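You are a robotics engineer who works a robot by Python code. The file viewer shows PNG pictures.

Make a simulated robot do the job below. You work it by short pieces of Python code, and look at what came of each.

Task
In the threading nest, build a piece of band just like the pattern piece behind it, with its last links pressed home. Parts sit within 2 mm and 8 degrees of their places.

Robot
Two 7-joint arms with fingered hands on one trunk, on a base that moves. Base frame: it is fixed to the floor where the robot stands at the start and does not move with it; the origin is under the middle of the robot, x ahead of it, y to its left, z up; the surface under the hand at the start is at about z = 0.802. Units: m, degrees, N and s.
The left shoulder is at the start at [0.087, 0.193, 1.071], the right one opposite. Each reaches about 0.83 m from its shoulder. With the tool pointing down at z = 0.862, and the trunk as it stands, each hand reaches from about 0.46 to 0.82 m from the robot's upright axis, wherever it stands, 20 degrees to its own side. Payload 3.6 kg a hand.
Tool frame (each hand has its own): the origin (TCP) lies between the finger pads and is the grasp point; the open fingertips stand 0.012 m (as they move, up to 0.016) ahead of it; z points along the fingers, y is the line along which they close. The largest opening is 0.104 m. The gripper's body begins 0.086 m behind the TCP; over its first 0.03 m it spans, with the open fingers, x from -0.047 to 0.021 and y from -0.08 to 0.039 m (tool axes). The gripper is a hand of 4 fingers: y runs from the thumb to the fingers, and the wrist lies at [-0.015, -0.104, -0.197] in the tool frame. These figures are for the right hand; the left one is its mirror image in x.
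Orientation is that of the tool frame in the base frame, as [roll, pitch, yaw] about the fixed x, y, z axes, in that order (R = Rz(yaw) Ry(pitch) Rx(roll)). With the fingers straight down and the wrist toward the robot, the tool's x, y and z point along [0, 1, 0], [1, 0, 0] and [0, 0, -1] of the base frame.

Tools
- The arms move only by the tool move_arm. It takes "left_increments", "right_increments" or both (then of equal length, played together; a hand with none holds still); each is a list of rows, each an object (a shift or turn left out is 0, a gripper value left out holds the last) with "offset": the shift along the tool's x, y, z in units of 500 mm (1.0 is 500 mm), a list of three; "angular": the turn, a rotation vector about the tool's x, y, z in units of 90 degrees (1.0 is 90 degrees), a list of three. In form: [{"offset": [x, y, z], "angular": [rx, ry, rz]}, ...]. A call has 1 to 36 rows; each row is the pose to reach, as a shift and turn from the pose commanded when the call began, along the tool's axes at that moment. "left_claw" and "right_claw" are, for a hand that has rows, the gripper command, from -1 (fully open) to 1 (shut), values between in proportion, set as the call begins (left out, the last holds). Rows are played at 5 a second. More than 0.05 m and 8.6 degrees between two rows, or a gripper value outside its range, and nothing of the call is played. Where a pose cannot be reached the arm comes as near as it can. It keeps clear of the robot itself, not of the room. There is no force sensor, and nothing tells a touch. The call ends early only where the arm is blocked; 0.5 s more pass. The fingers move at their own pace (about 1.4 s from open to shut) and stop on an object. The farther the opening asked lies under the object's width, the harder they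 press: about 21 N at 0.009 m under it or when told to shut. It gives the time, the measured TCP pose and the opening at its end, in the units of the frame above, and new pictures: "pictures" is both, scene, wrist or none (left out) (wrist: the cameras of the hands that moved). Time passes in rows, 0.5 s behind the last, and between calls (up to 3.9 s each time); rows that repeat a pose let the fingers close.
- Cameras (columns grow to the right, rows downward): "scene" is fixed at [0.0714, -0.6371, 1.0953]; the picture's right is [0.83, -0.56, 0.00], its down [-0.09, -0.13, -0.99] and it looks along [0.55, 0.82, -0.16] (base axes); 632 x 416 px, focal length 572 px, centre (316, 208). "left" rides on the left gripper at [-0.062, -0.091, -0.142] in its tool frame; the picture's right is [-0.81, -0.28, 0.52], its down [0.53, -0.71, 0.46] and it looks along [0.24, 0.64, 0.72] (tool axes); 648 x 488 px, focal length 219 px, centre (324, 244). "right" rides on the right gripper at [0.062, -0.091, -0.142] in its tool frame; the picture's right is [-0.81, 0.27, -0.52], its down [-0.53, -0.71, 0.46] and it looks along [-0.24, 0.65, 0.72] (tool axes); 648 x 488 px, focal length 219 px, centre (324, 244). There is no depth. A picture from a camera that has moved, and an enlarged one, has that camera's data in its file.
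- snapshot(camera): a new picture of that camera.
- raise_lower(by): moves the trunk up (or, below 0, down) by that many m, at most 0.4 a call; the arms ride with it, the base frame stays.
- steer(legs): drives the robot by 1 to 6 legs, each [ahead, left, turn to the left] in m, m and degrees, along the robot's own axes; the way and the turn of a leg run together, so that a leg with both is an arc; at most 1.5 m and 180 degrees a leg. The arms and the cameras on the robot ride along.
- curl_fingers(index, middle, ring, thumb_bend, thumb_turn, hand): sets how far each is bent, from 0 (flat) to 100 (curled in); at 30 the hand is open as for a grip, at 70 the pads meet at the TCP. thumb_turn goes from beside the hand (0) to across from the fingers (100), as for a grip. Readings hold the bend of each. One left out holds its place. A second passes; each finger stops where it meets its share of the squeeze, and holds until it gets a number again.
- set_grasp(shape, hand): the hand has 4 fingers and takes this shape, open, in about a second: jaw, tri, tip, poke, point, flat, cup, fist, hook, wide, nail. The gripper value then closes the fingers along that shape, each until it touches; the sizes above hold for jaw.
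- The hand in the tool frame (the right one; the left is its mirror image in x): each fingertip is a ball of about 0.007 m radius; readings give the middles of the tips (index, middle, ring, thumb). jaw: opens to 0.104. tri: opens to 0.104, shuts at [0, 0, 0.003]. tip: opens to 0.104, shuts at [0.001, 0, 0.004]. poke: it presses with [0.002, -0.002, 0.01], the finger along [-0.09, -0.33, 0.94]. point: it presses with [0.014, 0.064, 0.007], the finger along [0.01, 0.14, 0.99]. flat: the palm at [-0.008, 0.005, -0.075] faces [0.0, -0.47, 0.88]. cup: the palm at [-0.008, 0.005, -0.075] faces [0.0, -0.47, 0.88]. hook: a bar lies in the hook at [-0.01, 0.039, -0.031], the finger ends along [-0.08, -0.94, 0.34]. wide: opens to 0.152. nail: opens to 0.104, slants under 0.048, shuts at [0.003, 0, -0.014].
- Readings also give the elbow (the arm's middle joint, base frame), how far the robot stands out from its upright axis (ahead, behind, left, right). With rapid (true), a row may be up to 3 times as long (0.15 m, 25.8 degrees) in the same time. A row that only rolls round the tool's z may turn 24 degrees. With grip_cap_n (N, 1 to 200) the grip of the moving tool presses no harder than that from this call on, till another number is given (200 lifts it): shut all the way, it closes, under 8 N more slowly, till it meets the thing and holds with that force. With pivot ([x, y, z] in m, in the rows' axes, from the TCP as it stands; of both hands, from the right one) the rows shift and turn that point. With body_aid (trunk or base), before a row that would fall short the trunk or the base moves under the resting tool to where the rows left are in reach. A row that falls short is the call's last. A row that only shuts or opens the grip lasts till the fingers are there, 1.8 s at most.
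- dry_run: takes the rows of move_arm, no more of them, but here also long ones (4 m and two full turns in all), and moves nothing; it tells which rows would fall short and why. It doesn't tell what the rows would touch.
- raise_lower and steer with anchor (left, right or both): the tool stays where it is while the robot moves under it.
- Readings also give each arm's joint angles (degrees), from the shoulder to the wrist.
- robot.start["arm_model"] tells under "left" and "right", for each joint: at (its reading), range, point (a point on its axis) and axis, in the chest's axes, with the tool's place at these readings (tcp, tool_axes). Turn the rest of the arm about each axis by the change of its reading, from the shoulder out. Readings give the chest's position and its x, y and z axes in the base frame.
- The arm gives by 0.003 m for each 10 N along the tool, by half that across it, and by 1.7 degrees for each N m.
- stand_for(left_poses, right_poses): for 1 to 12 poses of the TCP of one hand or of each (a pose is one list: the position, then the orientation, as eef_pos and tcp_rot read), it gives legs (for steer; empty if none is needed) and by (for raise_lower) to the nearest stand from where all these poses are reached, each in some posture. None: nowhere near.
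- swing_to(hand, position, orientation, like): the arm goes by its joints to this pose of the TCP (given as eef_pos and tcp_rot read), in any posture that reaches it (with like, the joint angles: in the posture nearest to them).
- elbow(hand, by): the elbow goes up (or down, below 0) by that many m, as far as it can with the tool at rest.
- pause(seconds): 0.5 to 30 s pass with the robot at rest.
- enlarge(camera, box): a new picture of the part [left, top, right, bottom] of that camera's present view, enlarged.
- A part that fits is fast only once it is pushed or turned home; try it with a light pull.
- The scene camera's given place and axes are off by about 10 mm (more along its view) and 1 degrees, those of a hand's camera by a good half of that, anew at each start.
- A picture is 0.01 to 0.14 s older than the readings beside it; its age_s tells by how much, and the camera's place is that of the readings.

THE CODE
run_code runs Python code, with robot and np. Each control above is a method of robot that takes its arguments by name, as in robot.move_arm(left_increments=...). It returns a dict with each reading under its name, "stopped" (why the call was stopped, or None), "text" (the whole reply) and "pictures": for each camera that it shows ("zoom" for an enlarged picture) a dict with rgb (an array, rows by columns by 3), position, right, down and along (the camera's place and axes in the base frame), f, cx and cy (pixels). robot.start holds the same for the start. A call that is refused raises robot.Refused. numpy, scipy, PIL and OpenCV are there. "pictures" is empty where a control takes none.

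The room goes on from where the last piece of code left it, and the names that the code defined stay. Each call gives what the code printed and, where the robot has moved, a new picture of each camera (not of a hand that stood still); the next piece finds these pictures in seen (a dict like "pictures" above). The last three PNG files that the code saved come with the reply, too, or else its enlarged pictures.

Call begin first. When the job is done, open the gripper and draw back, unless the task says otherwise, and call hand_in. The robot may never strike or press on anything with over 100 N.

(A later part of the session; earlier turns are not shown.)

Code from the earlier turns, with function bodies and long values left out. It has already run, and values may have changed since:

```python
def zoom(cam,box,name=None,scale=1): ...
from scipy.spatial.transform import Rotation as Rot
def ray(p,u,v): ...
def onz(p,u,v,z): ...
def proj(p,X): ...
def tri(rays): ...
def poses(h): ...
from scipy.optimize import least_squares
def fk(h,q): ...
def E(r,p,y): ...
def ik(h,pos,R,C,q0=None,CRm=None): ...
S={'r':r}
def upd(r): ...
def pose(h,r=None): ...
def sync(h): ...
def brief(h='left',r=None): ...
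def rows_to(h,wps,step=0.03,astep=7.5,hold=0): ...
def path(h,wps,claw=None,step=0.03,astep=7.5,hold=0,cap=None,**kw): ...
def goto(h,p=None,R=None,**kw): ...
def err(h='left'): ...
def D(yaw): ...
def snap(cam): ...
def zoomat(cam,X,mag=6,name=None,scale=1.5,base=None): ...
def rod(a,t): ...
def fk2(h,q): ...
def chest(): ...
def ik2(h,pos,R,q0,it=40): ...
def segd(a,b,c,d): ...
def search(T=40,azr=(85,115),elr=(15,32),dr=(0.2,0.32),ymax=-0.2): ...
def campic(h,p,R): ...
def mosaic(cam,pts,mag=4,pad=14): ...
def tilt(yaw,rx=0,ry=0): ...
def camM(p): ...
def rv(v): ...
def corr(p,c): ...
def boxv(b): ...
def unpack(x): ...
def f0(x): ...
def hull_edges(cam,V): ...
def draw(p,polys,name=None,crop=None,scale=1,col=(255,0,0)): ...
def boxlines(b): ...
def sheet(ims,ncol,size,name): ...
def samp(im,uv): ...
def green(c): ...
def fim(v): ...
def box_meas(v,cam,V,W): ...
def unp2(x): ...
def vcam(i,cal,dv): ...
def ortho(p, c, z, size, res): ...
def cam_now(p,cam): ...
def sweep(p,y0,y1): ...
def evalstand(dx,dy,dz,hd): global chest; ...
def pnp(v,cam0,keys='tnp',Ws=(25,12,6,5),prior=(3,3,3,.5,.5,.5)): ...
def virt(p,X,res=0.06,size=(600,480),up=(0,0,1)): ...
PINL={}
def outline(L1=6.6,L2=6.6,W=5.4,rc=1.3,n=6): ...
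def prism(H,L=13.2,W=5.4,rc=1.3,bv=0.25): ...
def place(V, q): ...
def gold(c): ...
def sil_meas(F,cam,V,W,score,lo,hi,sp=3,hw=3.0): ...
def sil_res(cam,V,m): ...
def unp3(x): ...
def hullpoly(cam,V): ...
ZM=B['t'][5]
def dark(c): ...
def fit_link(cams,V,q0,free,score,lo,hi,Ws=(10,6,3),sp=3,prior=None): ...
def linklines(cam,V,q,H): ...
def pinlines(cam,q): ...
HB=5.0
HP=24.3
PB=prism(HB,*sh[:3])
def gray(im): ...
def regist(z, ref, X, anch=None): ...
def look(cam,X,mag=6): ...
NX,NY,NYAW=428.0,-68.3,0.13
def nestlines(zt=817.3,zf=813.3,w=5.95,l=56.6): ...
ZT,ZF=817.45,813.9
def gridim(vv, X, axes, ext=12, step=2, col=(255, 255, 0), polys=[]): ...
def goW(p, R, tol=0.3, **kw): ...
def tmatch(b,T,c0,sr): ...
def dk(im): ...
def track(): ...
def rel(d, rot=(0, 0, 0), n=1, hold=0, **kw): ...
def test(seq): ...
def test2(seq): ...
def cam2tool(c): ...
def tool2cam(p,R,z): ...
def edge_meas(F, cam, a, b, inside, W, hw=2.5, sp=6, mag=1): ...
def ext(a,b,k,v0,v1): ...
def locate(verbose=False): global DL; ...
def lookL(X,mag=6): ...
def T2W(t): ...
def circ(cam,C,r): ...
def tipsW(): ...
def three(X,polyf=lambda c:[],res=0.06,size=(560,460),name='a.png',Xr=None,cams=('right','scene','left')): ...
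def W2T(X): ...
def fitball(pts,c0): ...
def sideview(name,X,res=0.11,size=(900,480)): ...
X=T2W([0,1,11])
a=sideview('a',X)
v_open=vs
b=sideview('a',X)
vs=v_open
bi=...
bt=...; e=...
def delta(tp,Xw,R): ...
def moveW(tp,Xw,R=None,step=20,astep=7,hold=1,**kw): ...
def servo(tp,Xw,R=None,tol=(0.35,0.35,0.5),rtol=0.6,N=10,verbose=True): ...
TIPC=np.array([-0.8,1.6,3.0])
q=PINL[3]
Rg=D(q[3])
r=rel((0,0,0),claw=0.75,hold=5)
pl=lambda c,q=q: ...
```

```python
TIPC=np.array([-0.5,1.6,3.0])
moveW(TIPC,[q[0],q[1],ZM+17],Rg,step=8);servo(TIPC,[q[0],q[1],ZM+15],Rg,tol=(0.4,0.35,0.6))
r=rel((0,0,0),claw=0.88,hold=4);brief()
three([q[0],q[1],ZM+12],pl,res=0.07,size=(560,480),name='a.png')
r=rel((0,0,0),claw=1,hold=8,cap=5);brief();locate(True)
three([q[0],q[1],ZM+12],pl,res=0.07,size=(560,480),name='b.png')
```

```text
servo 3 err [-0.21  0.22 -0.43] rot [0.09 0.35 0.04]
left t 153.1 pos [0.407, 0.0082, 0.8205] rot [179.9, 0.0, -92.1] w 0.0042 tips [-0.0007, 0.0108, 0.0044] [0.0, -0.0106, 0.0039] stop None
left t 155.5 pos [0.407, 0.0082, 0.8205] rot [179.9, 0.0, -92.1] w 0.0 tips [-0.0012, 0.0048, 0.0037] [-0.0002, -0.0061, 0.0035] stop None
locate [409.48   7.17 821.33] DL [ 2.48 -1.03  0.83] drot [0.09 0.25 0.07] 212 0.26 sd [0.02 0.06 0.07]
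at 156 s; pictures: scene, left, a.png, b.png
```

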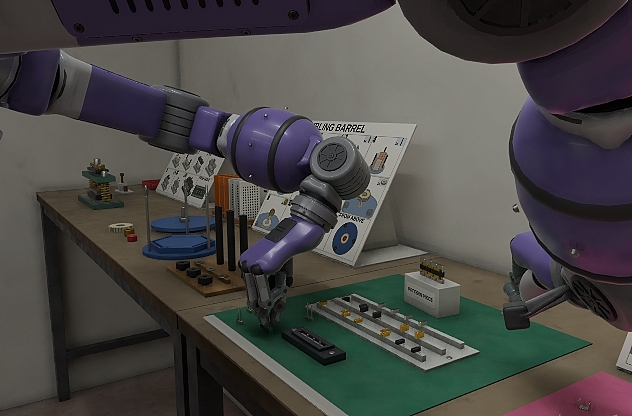

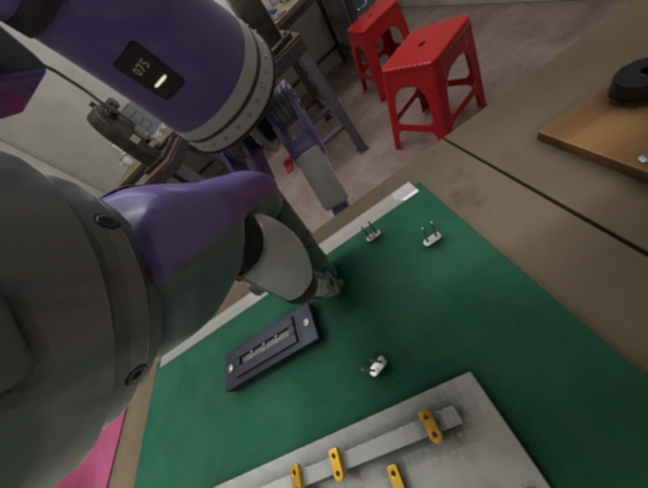

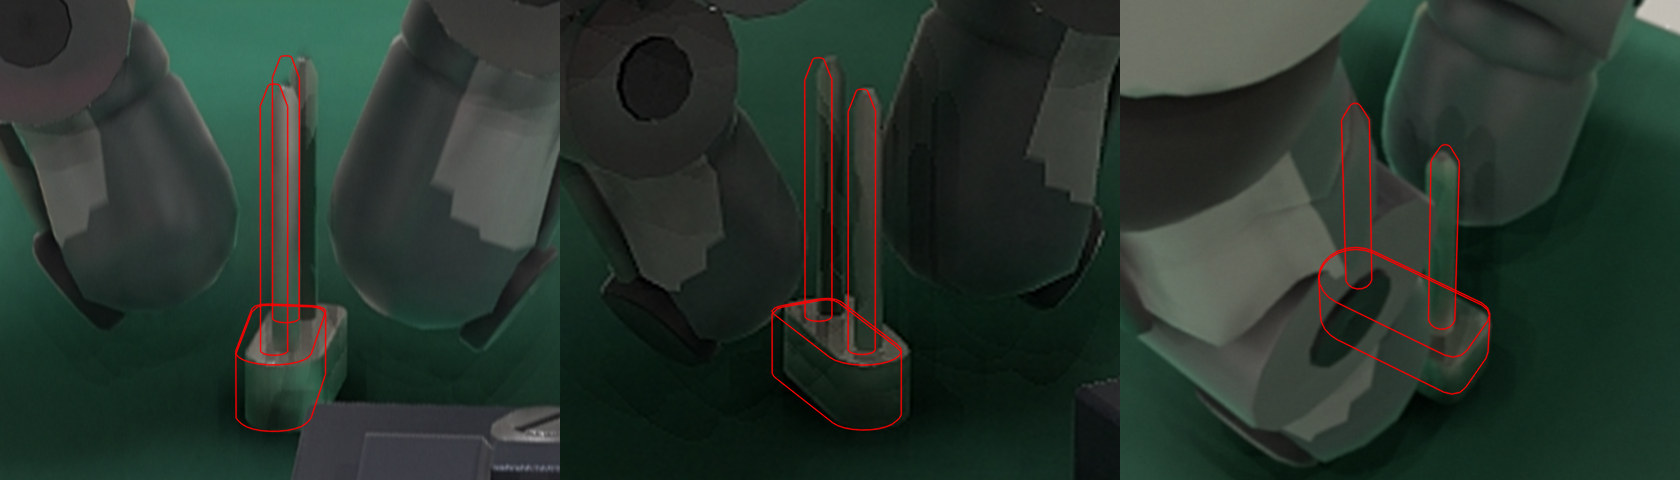

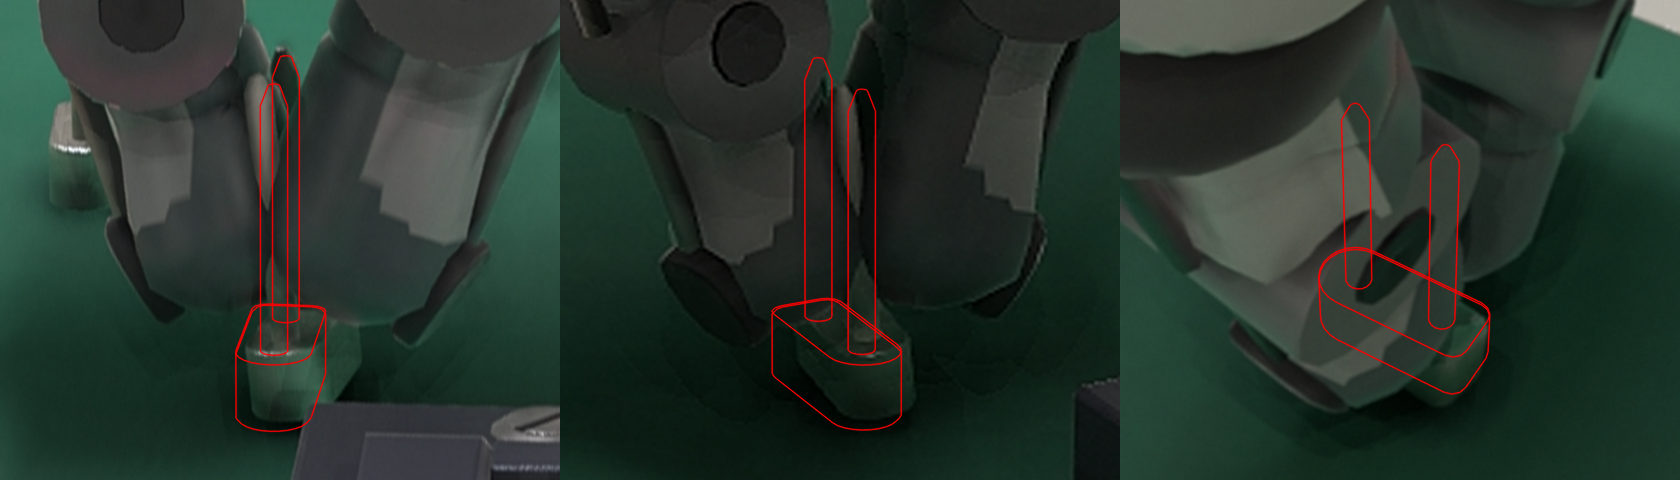

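```python
def enh(im,g=0.65):
    x=im.astype(np.float32);hi=np.percentile(x.max(-1),99.5);return (np.clip(x/max(hi,60),0,1)**g*255).astype(np.uint8)
def three(X,polyf=lambda c:[],res=0.06,size=(560,460),name='a.png',Xr=None,cams=('right','scene','left'),raw=False):
    X=np.array(X,float);zs=[lookL(X) if c=='left' else look(c,X if Xr is None or c!='right' else Xr) for c in cams]
    vs=[virt(z,X*1e-3,res,size) for z in zs];S['vs']=vs;S['zs']=zs
    if name:show(polyf,name,raw)
    return vs
def show(polyf,name='a.png',raw=False):
    vs=S['vs'];es=[dict(v,rgb=enh(v['rgb'])) for v in vs];size=vs[0]['rgb'].shape[1::-1]
    sheet(([e['rgb'] for e in es] if raw else [])+[draw(v,polyf(v)) for v in es],len(vs),size,name)
def q2RT(q): return E(q[4] if len(q)>4 else 0,q[5] if len(q)>5 else 0,q[3]),np.array(q[:3],float)
def RT2q(R,t): e=Rot.from_matrix(R).as_euler('xyz',degrees=True);return np.r_[t,e[2],e[0],e[1]]
def hold(q):
    R,t=q2RT(q);S['hR'],S['ht']=S['Rw'].T@R,W2T(t)
def held(): return RT2q(S['Rw']@S['hR'],T2W(S['ht']))
hold(np.r_[q[0]+1.7,q[1],ZM+0.4,q[3]-7,-5,0])
POCK=[np.array([NX-0.0023*dy,NY+dy,ZF,-90+NYAW,0,0]) for dy in(20.85,6.95,-6.95,-20.85)]
rel((0,0,30),n=5);locate();brief()
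moveW(S['ht'],POCK[0][:3]+[0,0,20],D(-90));brief()
moveW(S['ht'],POCK[0][:3]+[0,0,10],D(-90));print(held())
plq=lambda q:(lambda c:linklines(c,PB,q,HB)+pinlines(c,q))
three(held()[:3]+[0,0,10],plq(held()),res=0.06,size=(560,560),raw=True)
```

```text
left t 156.9 pos [0.4081, 0.0085, 0.8473] rot [180.0, 0.2, -91.9] w 0.0 tips [-0.0012, 0.0048, 0.0037] [-0.0002, -0.0061, 0.0035] stop None
left t 158.1 pos [0.4229, -0.0466, 0.852] rot [-179.8, -0.3, -90.1] w 0.0 tips [-0.0012, 0.0048, 0.0037] [-0.0002, -0.0061, 0.0035] stop None
[427.4876 -47.4677 822.3978 -97.1721  -4.4556  -0.0211]
at 159 s; pictures: scene, left, a.png
```

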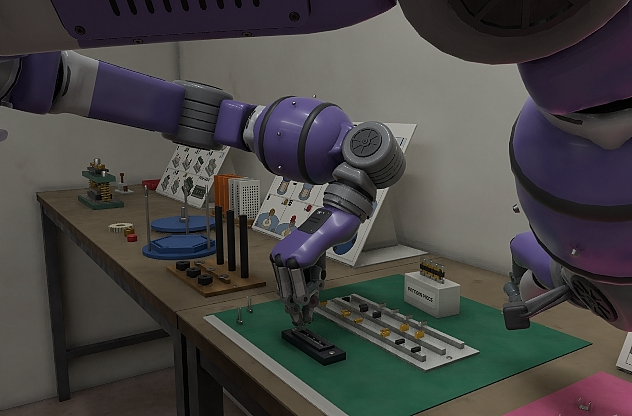

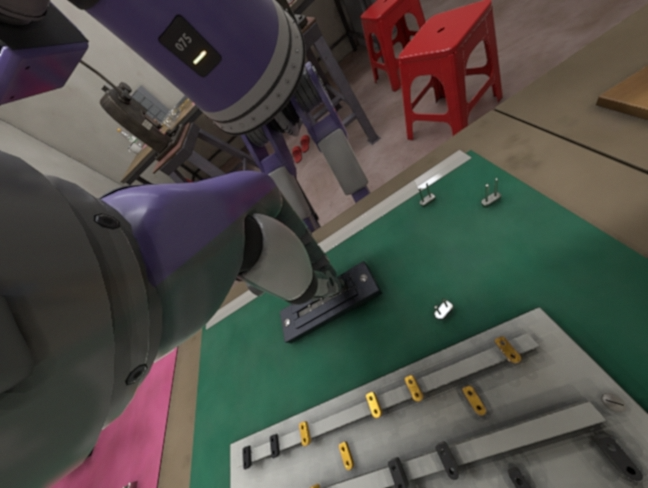

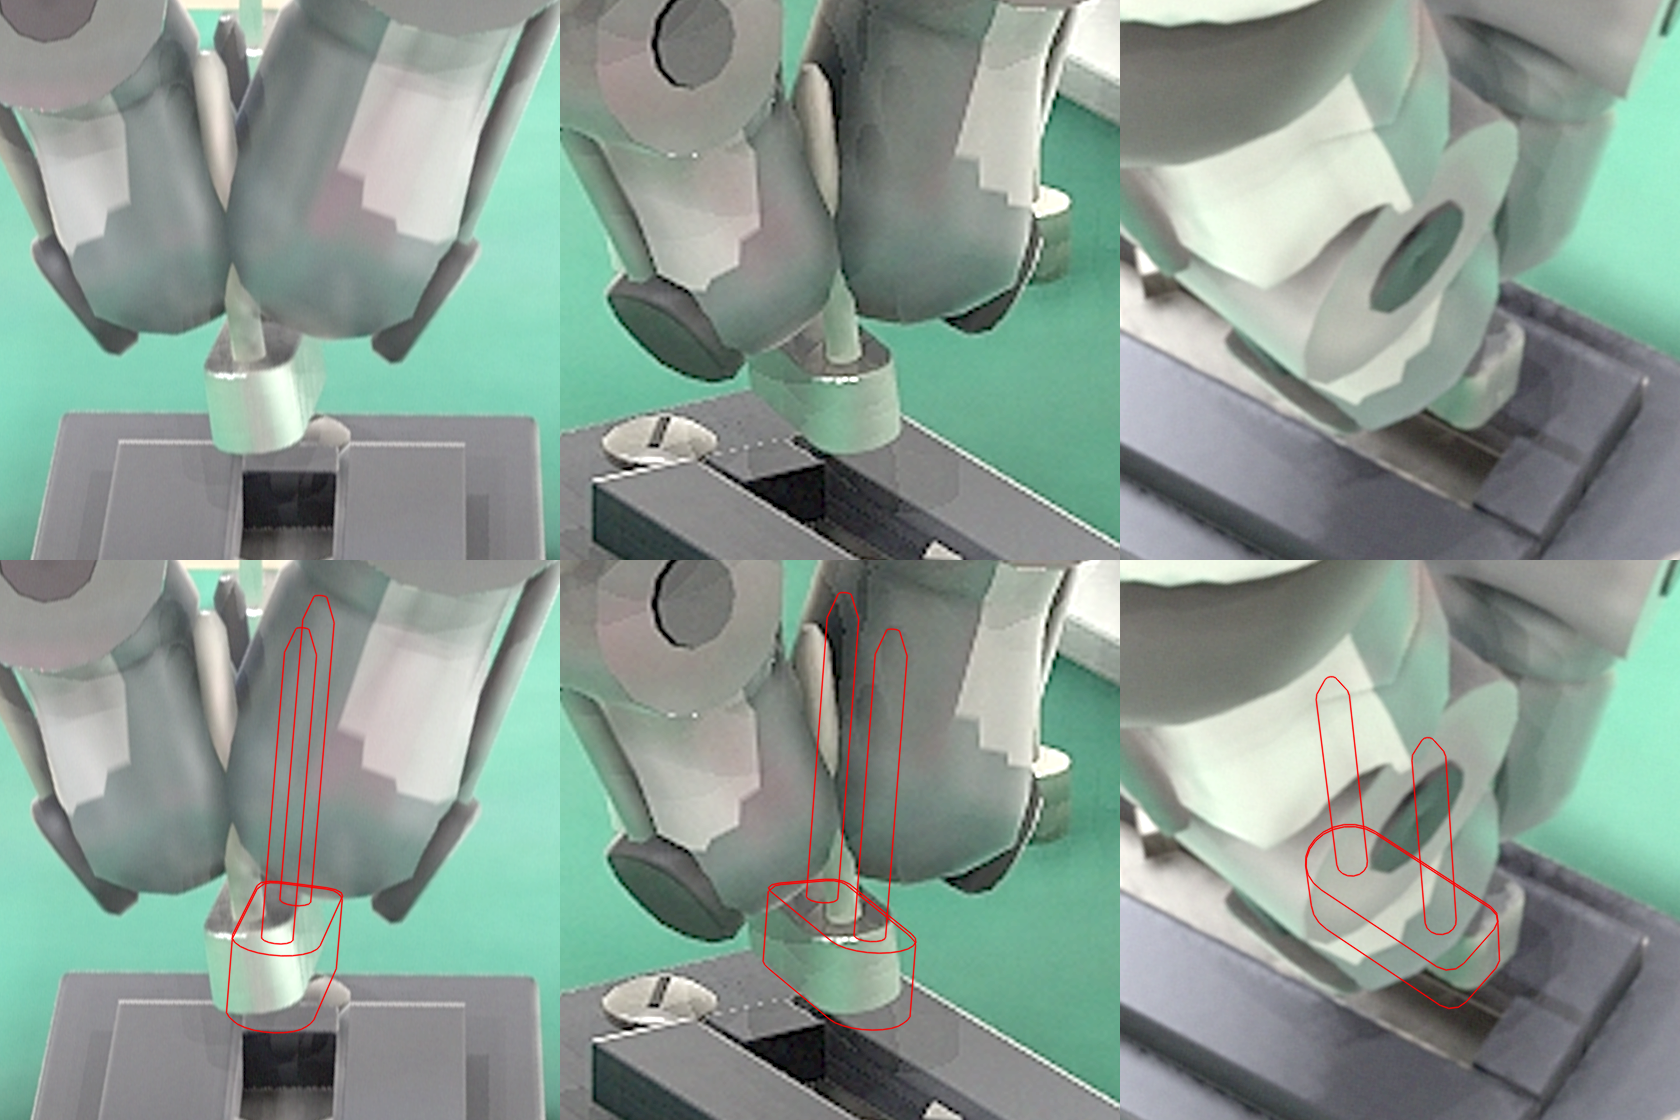

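```python
def pdist(P2,pt):
    a,b=P2[:-1],P2[1:];d=b-a;t=np.clip(((pt-a)*d).sum(1)/((d*d).sum(1)+1e-12),0,1);e=pt-(a+t[:,None]*d);k=np.argmin((e*e).sum(1))
    return np.linalg.norm(e[k])*np.sign(d[k,0]*e[k,1]-d[k,1]*e[k,0])
def manfit(V,q0,sil=(),pts=(),prior=(3,3,3,10,10,10)):
    vs=S['vs'];q0=np.r_[q0,0,0][:6]
    def f(q):
        Vw=place(V,q);o=[];H={k:proj(vs[k],hullpoly(vs[k],Vw)) for k in set(s[0] for s in sil)}
        for k,u,v in sil:o.append(pdist(H[k],np.array([u,v],float)))
        for k,P_,u,v in pts:o+=list(proj(vs[k],place(np.array(P_,float),q))-[u,v])
        return np.r_[np.array(o)/1.5,(q-q0)/np.array(prior)]
    s=least_squares(f,q0,loss='soft_l1',diff_step=None,x_scale=[1,1,1,5,5,5]);print('fit',np.round(s.x,2),'res',np.round(s.fun[:-6]*1.5,1));return s.x
NT,FT,NB_,FB_=[3.475,0,HP],[-3.475,0,HP],[3.475,0,HB],[-3.475,0,HB]
qh=manfit(PB,held(),sil=[(0,206,380),(0,210,425),(0,255,454),(0,326,365),(1,189,368),(1,332,365),(1,339,420),(1,300,453),(1,230,432),(2,403,338),(2,352,428),(2,315,408)],
 pts=[(0,NT,209,51),(0,FT,226,18),(0,NB_,249,358),(1,NT,252,63),(1,NB_,285,358)])
hold(qh);show(plq(qh))
```

```text
fit [426.85 -47.09 823.64 -96.35   7.05   1.41] res [-2.  -4.2 -1.5 -3.5  2.  -1.6 -2.5  2.1 -4.9 -5.7 -3.2  2.8 -0.1 -0.9  1.1 -2.6  1.8  0.1 -0.9  6.9 -1.1  3.8]
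at 159 s; pictures: a.png
```

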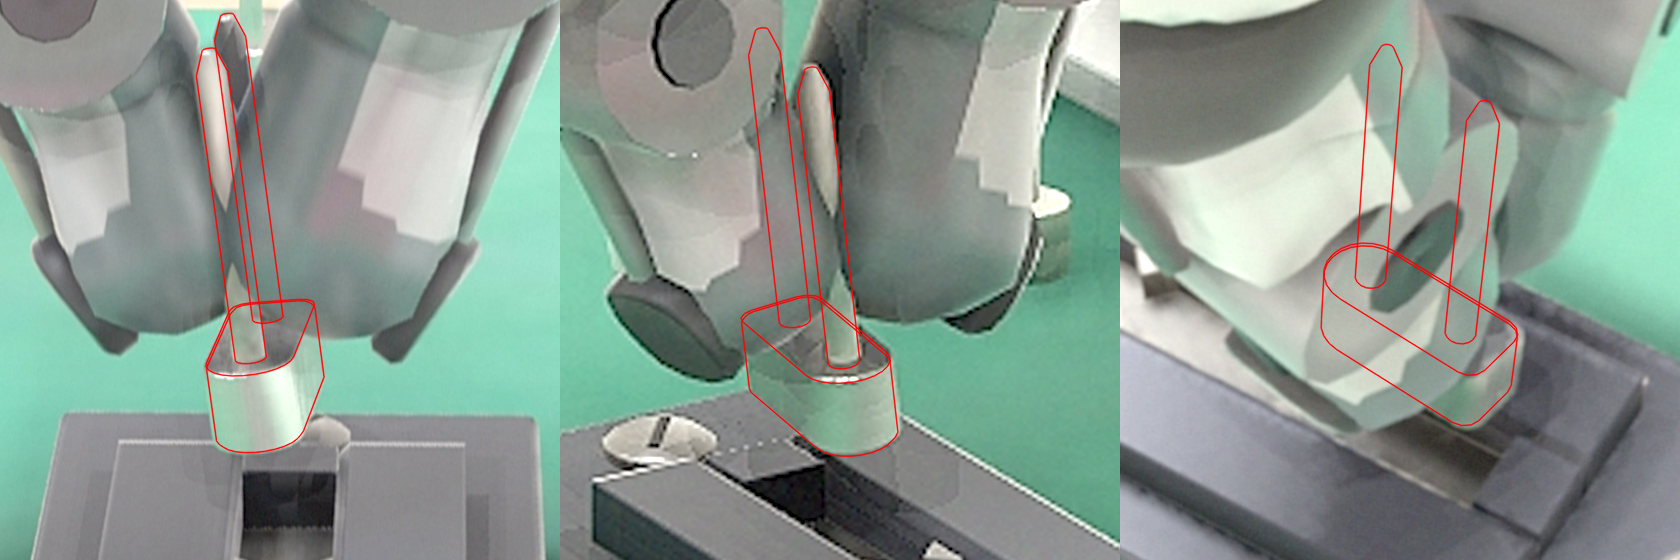

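```python
def Rfor(qt): return q2RT(qt)[0]@S['hR'].T
qt=POCK[0]
moveW(S['ht'],qt[:3]+[0,0,8],Rfor(qt));servo(S['ht'],[qt[0],qt[1],ZT+1.2],Rfor(qt),tol=(0.25,0.3,0.5),N=14);print(held(),S['r']['left_joint angles'])
three(held()[:3]+[0,0,8],lambda c:plq(held())(c)+nestlines(ZT,ZF,5.8)[:1],res=0.06,size=(560,560),raw=True)
```

```text
servo 14 err [-0.28  0.2  -0.44] rot [ 0.31  0.07 -0.03]
[427.6733 -47.2513 818.2148 -89.9009  -0.0675   0.3148] [102.2, 30.9, -88.5, 78.1, 116.8, -98.4, -114.6]
at 167 s; pictures: scene, left, a.png
```

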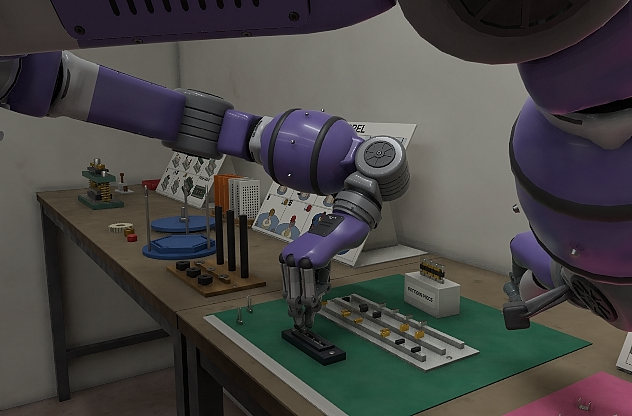

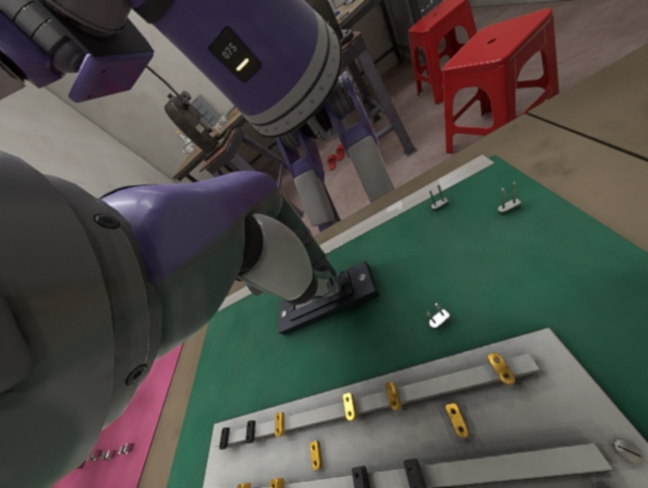

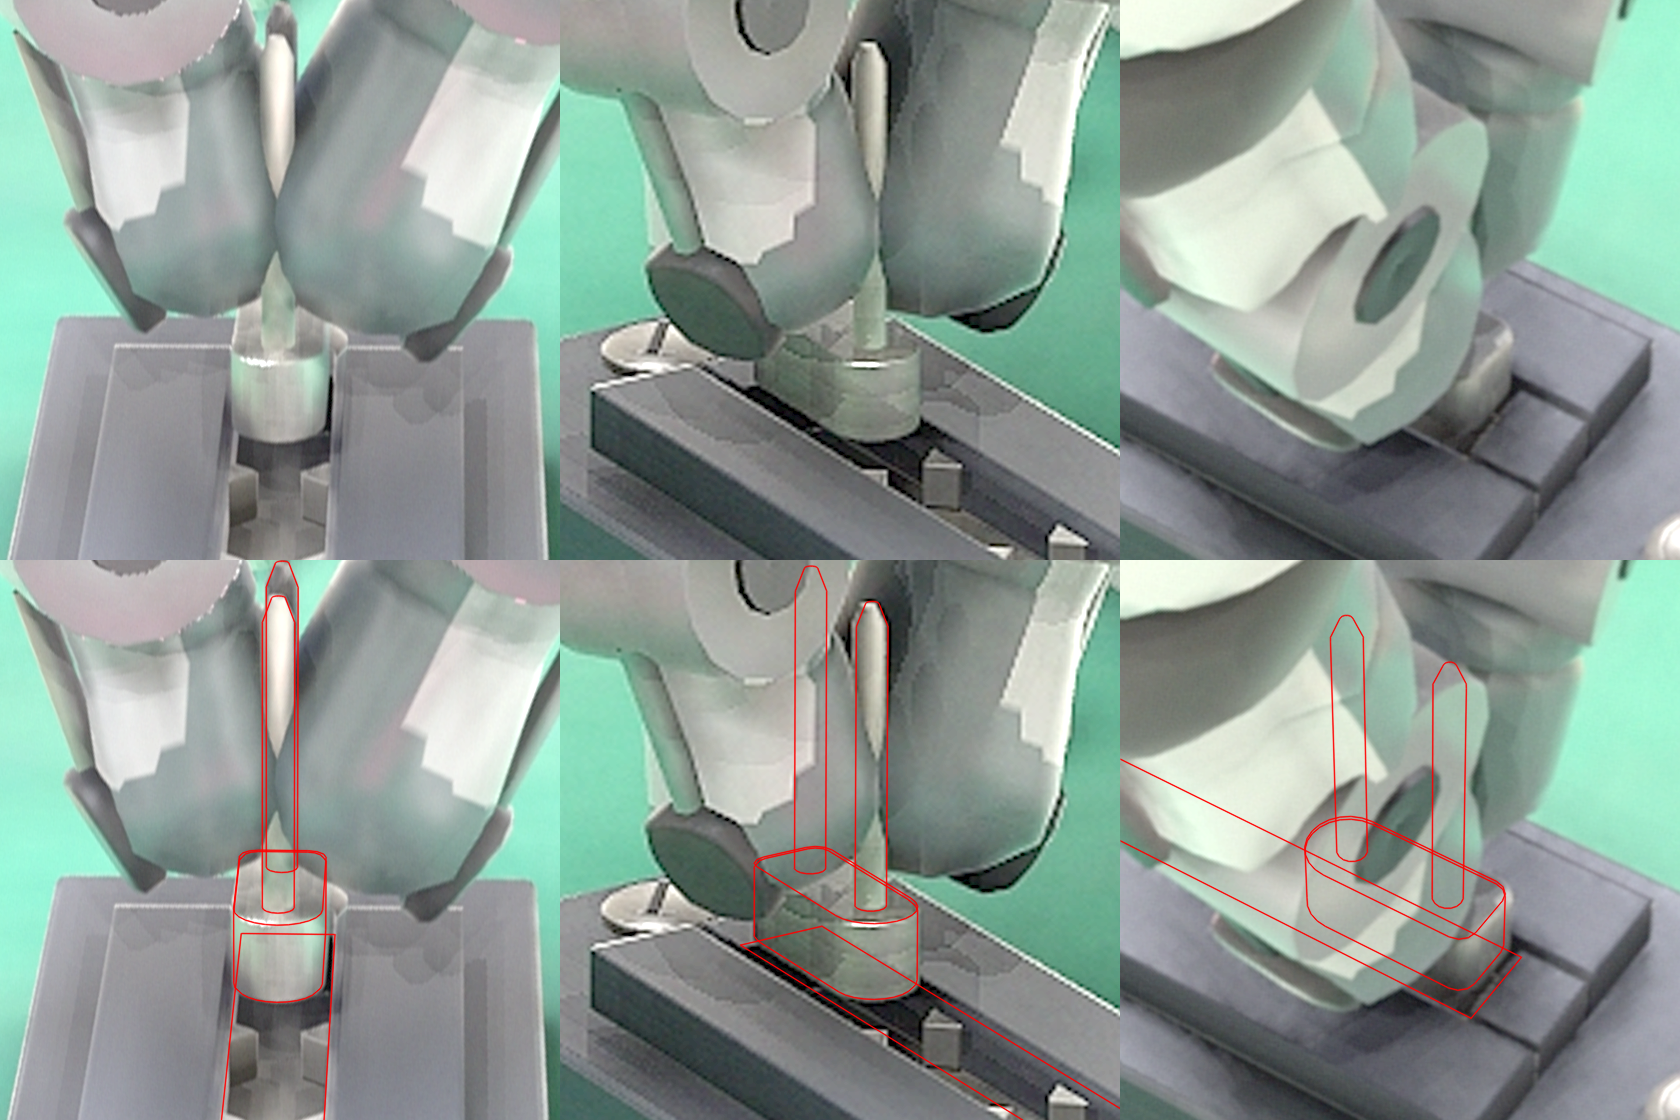

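```python
def descend(tp,xy,z,step=1.3,lat=0.45,N=14,zsafe=None):
    for k in range(N):
        P_=T2W(tp);e=np.array(xy)-P_[:2];dz=z-P_[2]
        ok=np.all(np.abs(e)<lat)
        if dz>-0.35 and ok:break
        d=np.r_[e*(0 if np.all(np.abs(e)<0.25) else 0.8),max(dz,-step) if ok else 0]
        if ok and abs(d[2])<0.6:d[2]=-0.6
        rel(d,hold=1);locate();print(np.round(d,2),'->',np.round(T2W(tp)-np.r_[xy,z],2))
descend(S['ht'],qt[:2],ZF+0.9,N=8)
three(held()[:3]+[0,0,8],lambda c:plq(held())(c)+nestlines(ZT,ZF,5.8)[:1],res=0.06,size=(560,560),raw=True)
```

```text
[ 0.22 -0.16 -1.3 ] -> [-0.24  0.2   3.44]
[ 0.  -0.  -1.3] -> [-0.17  0.25  2.29]
[ 0.14 -0.2  -1.3 ] -> [-0.92  0.68  0.69]
[ 0.74 -0.55  0.  ] -> [0.16 0.09 0.55]
[-0.  -0.  -0.6] -> [0.28 0.02 0.58]
[-0.22 -0.02 -0.6 ] -> [ 0.26  0.01 -0.37]
at 170 s; pictures: scene, left, a.png
```

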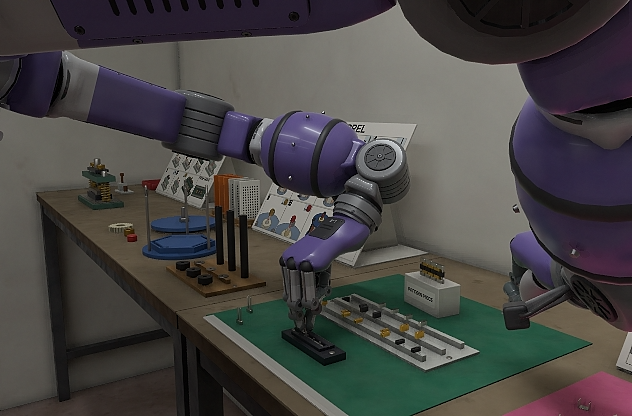

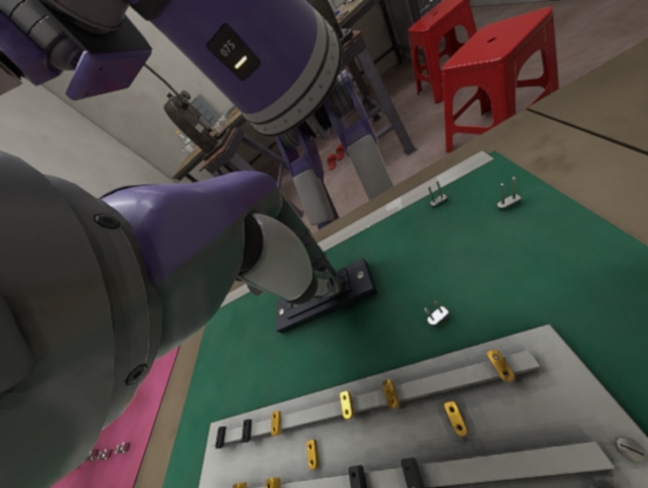

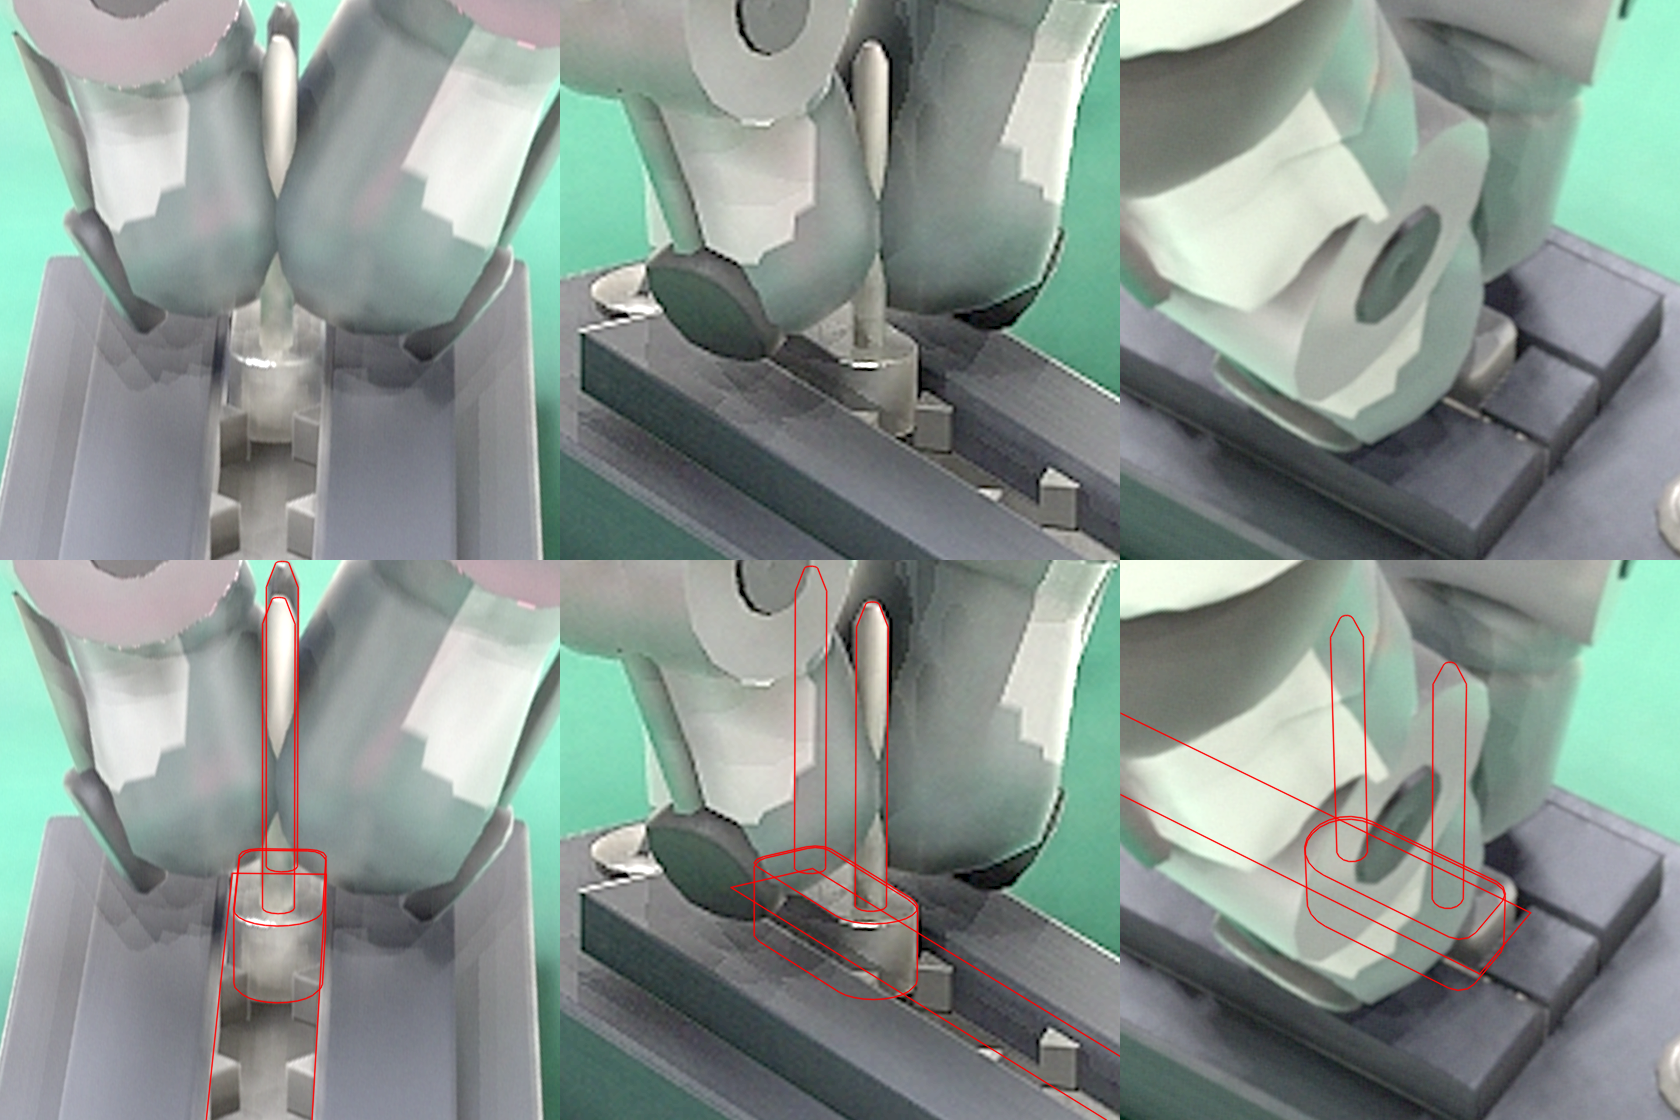

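```python
rel((0,0,0),claw=0.75,hold=5);brief()
rel((0,0,30),n=5,hold=1);locate()
three(qt[:3]+[0,0,10],lambda c:plq(qt)(c),res=0.06,size=(560,560),raw=True)
```

```text
left t 171.8 pos [0.4271, -0.048, 0.8293] rot [173.5, -0.2, -83.5] w 0.0143 tips [-0.0002, 0.0141, 0.0034] [-0.0001, -0.0144, 0.0033] stop None
at 173 s; pictures: scene, left, a.png
```

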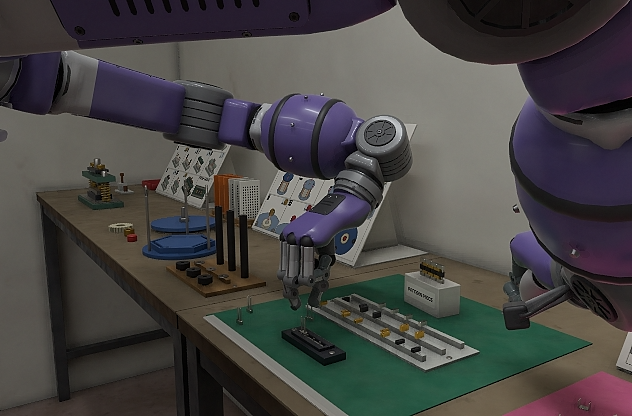

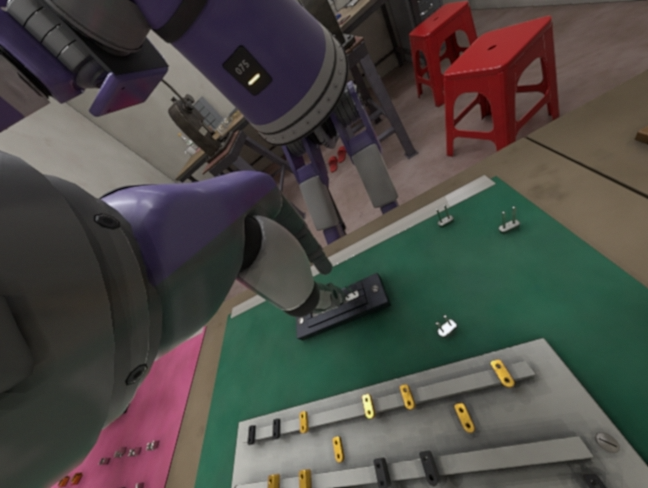

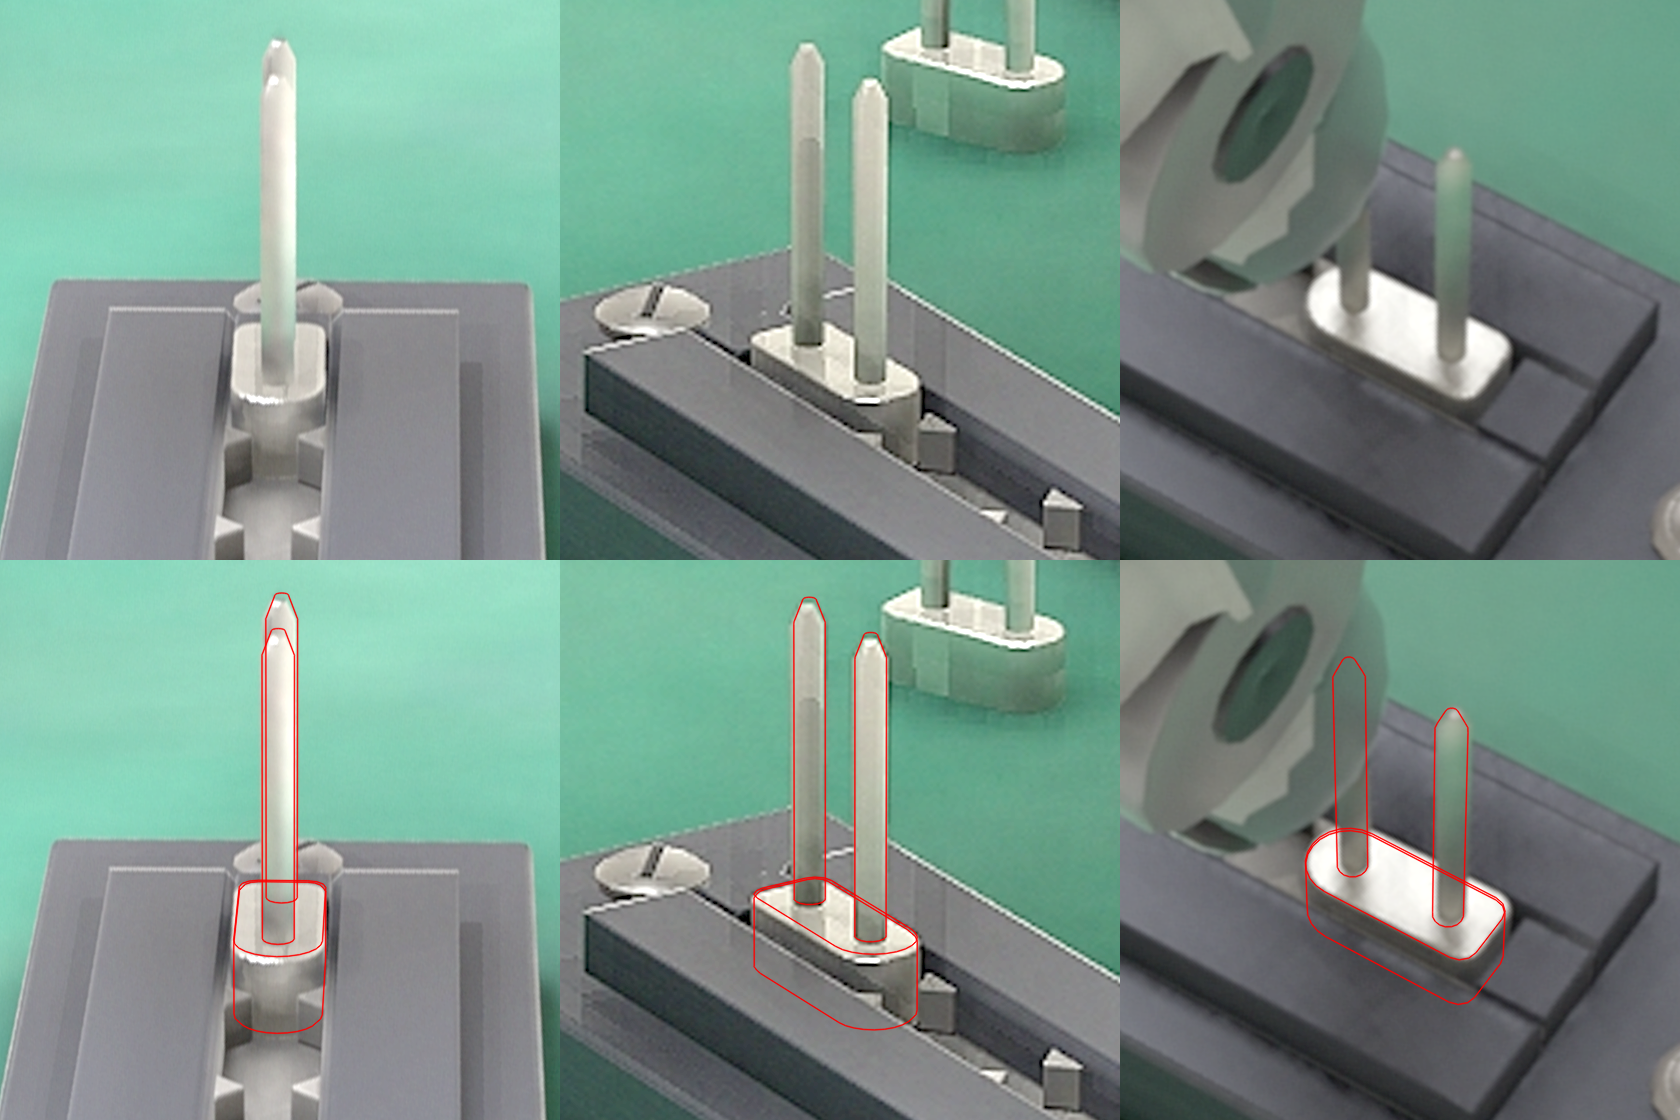

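```python
ZF=813.6
for p_ in POCK:p_[2]=ZF
PB=prism(HB,13.25,5.55,1.3)
def linklines(cam,V,q,H):
    n=len(V)//4;return [hullpoly(cam,place(V,q)),place(np.vstack([V[n:2*n],V[n:n+1]])+[0,0,0.1],q)]
GRIP_PIN=(S['hR'].copy(),S['ht'].copy());print(GRIP_PIN[1],GRIP_PIN[0].T@(TIPC-GRIP_PIN[1]))
ZSAFE=862 # lowest held point while travelling
def pick_pin(k):
    q=np.r_[PINL[k],0,0];hR,ht=GRIP_PIN;Rg=q2RT(q)[0]@hR.T;C=np.array([-0.5,1.9,3.0])
    moveW(C,[*T2W(C)[:2],860]);moveW(C,[q[0],q[1],860],Rg)
    servo(C,[q[0],q[1],ZM+35],Rg,tol=(1,1,1.5));moveW(C,[q[0],q[1],ZM+17],Rg,step=8);servo(C,[q[0],q[1],ZM+15.3],Rg,tol=(0.5,0.4,0.6))
    rel((0,0,0),claw=1,hold=9,cap=5);brief();locate()
    S['hR'],S['ht']=hR.copy(),W2T(q[:3])*[0,0,1]+ht*[1,1,0]
    rel((0,0,42),n=6,hold=1);locate()
def over(qt,dz=7):
    moveW(S['ht'],[qt[0],qt[1],846],Rfor(qt));servo(S['ht'],[qt[0],qt[1]-1,843],Rfor(qt),tol=(1,1,1.5))
    moveW(S['ht'],qt[:3]+[0,0,dz],Rfor(qt),step=8);print(held())
pick_pin(4);qt=POCK[1];over(qt)
three(held()[:3]+[0,0,10],plq(held()),res=0.06,size=(560,560),raw=True)
```

```text
[-0.6957  0.252  15.952 ] [ 0.0228  0.2405 13.0211]
servo 1 err [ 0.71  0.87 -1.49] rot [-0.08  0.27 -0.11]
servo 10 err [-1.35  0.83  1.4 ] rot [-0.01 -0.87 -0.09]
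left t 185.3 pos [0.4766, 0.0157, 0.823] rot [174.2, -1.3, -62.4] w 0.0 tips [-0.0027, 0.0044, 0.0047] [0.0003, -0.0066, 0.0033] stop None
servo 2 err [ 0.08 -0.23  0.09] rot [ 0.03 -0.06  0.47]
[428.6784 -62.7599 820.6175 -89.8758   0.0355  -0.0501]
at 191 s; pictures: scene, left, a.png
```

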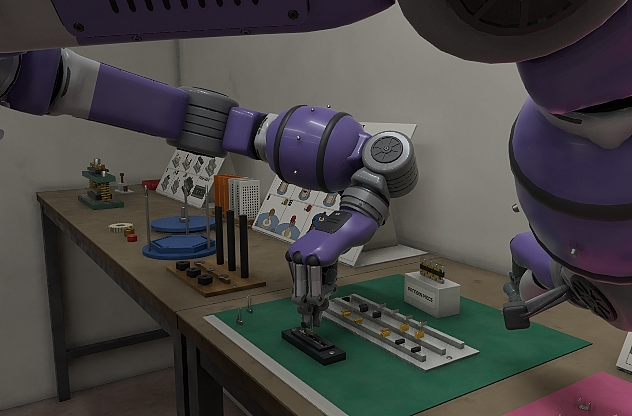

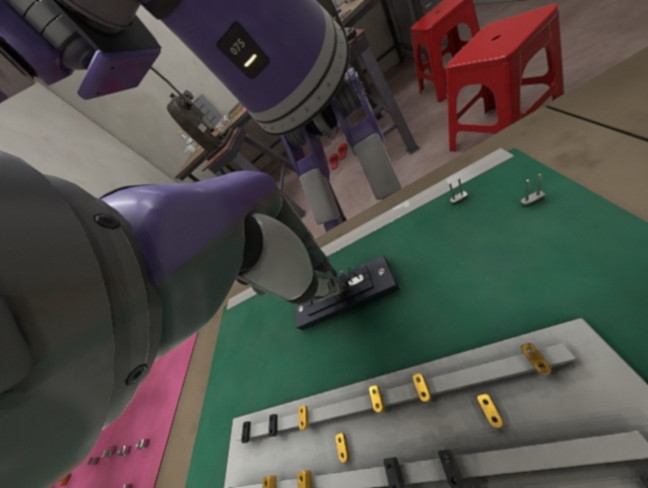

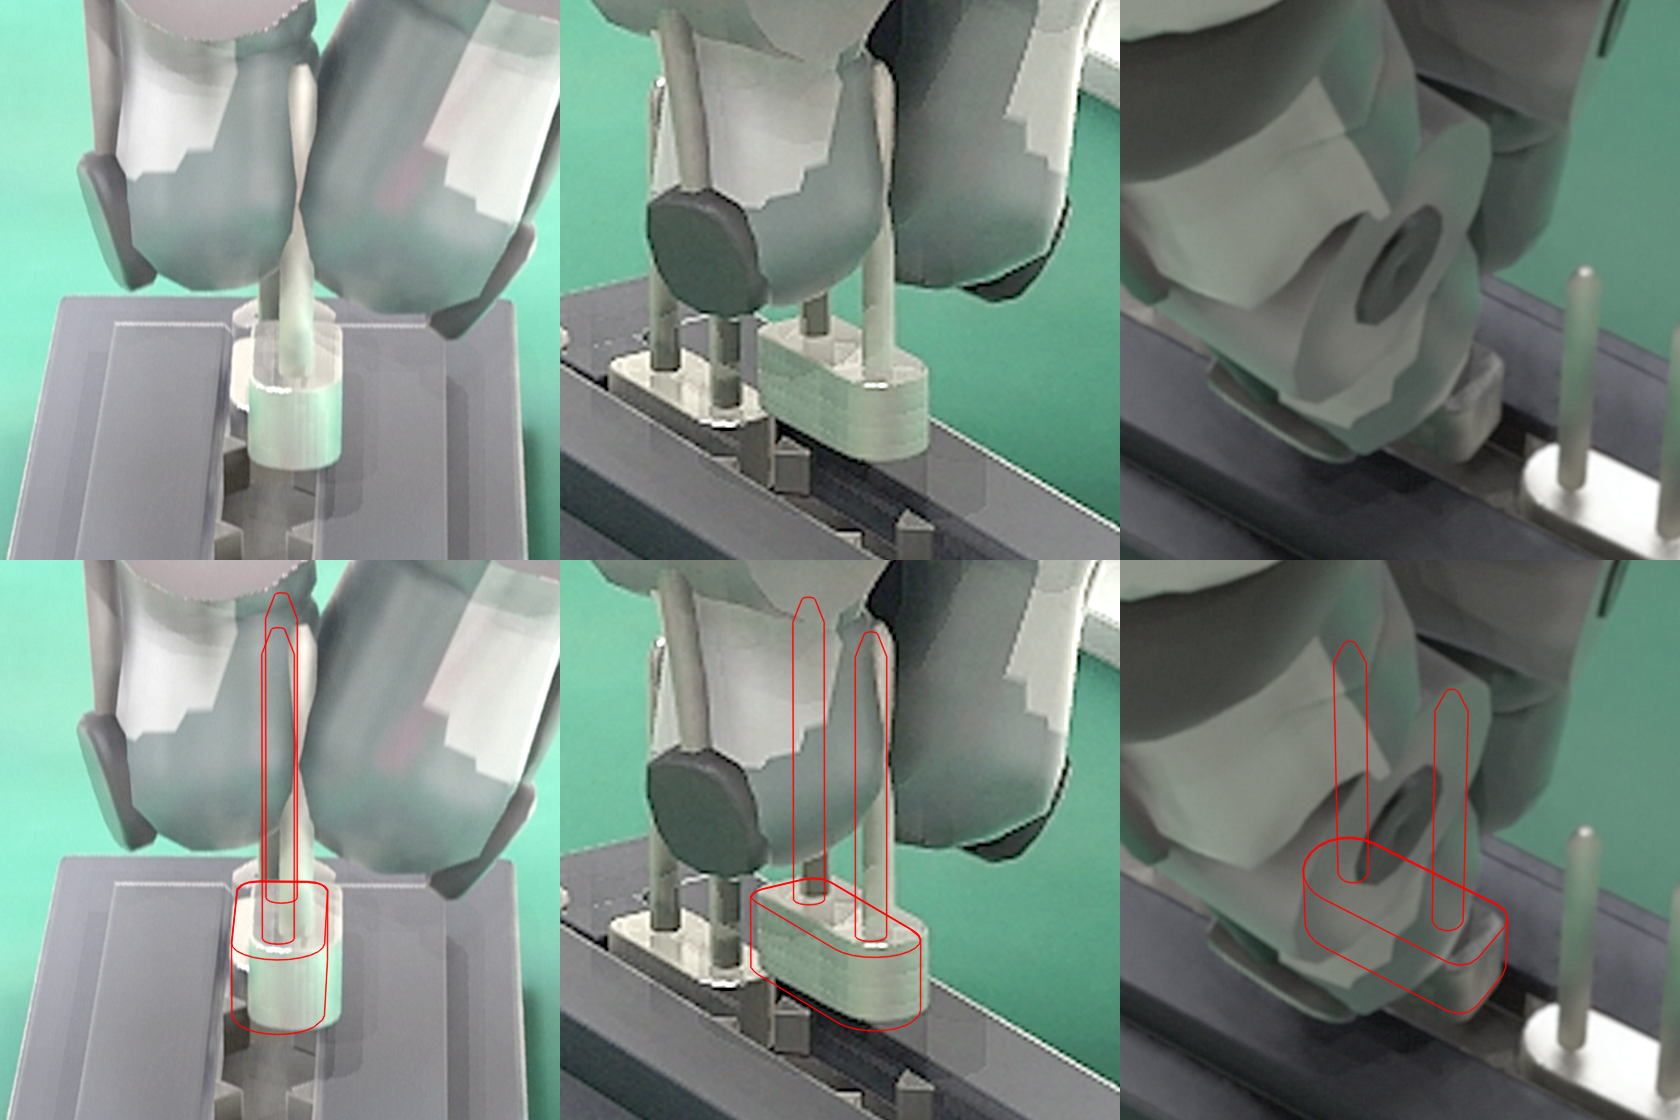

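```python
qh=manfit(PB,held(),sil=[(0,249,400),(0,249,450),(0,342,400),(0,341,450),(0,295,469),(1,199,350),(1,199,395),(1,369,385),(1,368,440),(1,330,461),(1,240,424),(2,383,372),(2,382,410),(2,340,463),(2,305,447)],
 pts=[(0,NT,303,64),(0,NB_,296,374),(1,NT,322,62),(1,NB_,317,374),(1,FB_,256,332)])
hold(qh)
servo(S['ht'],[qt[0],qt[1]-0.15,ZT+1.2],Rfor(qt),tol=(0.35,0.3,0.6),rtol=0.9,N=14);print(held())
three(held()[:3]+[0,0,8],lambda c:plq(held())(c)+nestlines(ZT,ZF,5.8)[:1],res=0.06,size=(560,560))
```

```text
fit [429.53 -62.41 820.78 -88.64  -1.03  -0.92] res [ 0.5  0.8 -0.6 -0.8 -0.6  0.3  0.4  2.   2.5  0.3  3.   2.7  1.9  0.4  3.2 -1.2 -1.1 -0.5 -1.1  1.9  1.1  4.5 -7.3  1.5  0.3]
servo 1 err [0.18 0.04 0.5 ] rot [-0.18 -0.11  0.01]
[428.1626 -61.4635 819.1544 -89.8635   0.1122  -0.1761]
at 191 s; pictures: scene, a.png
```

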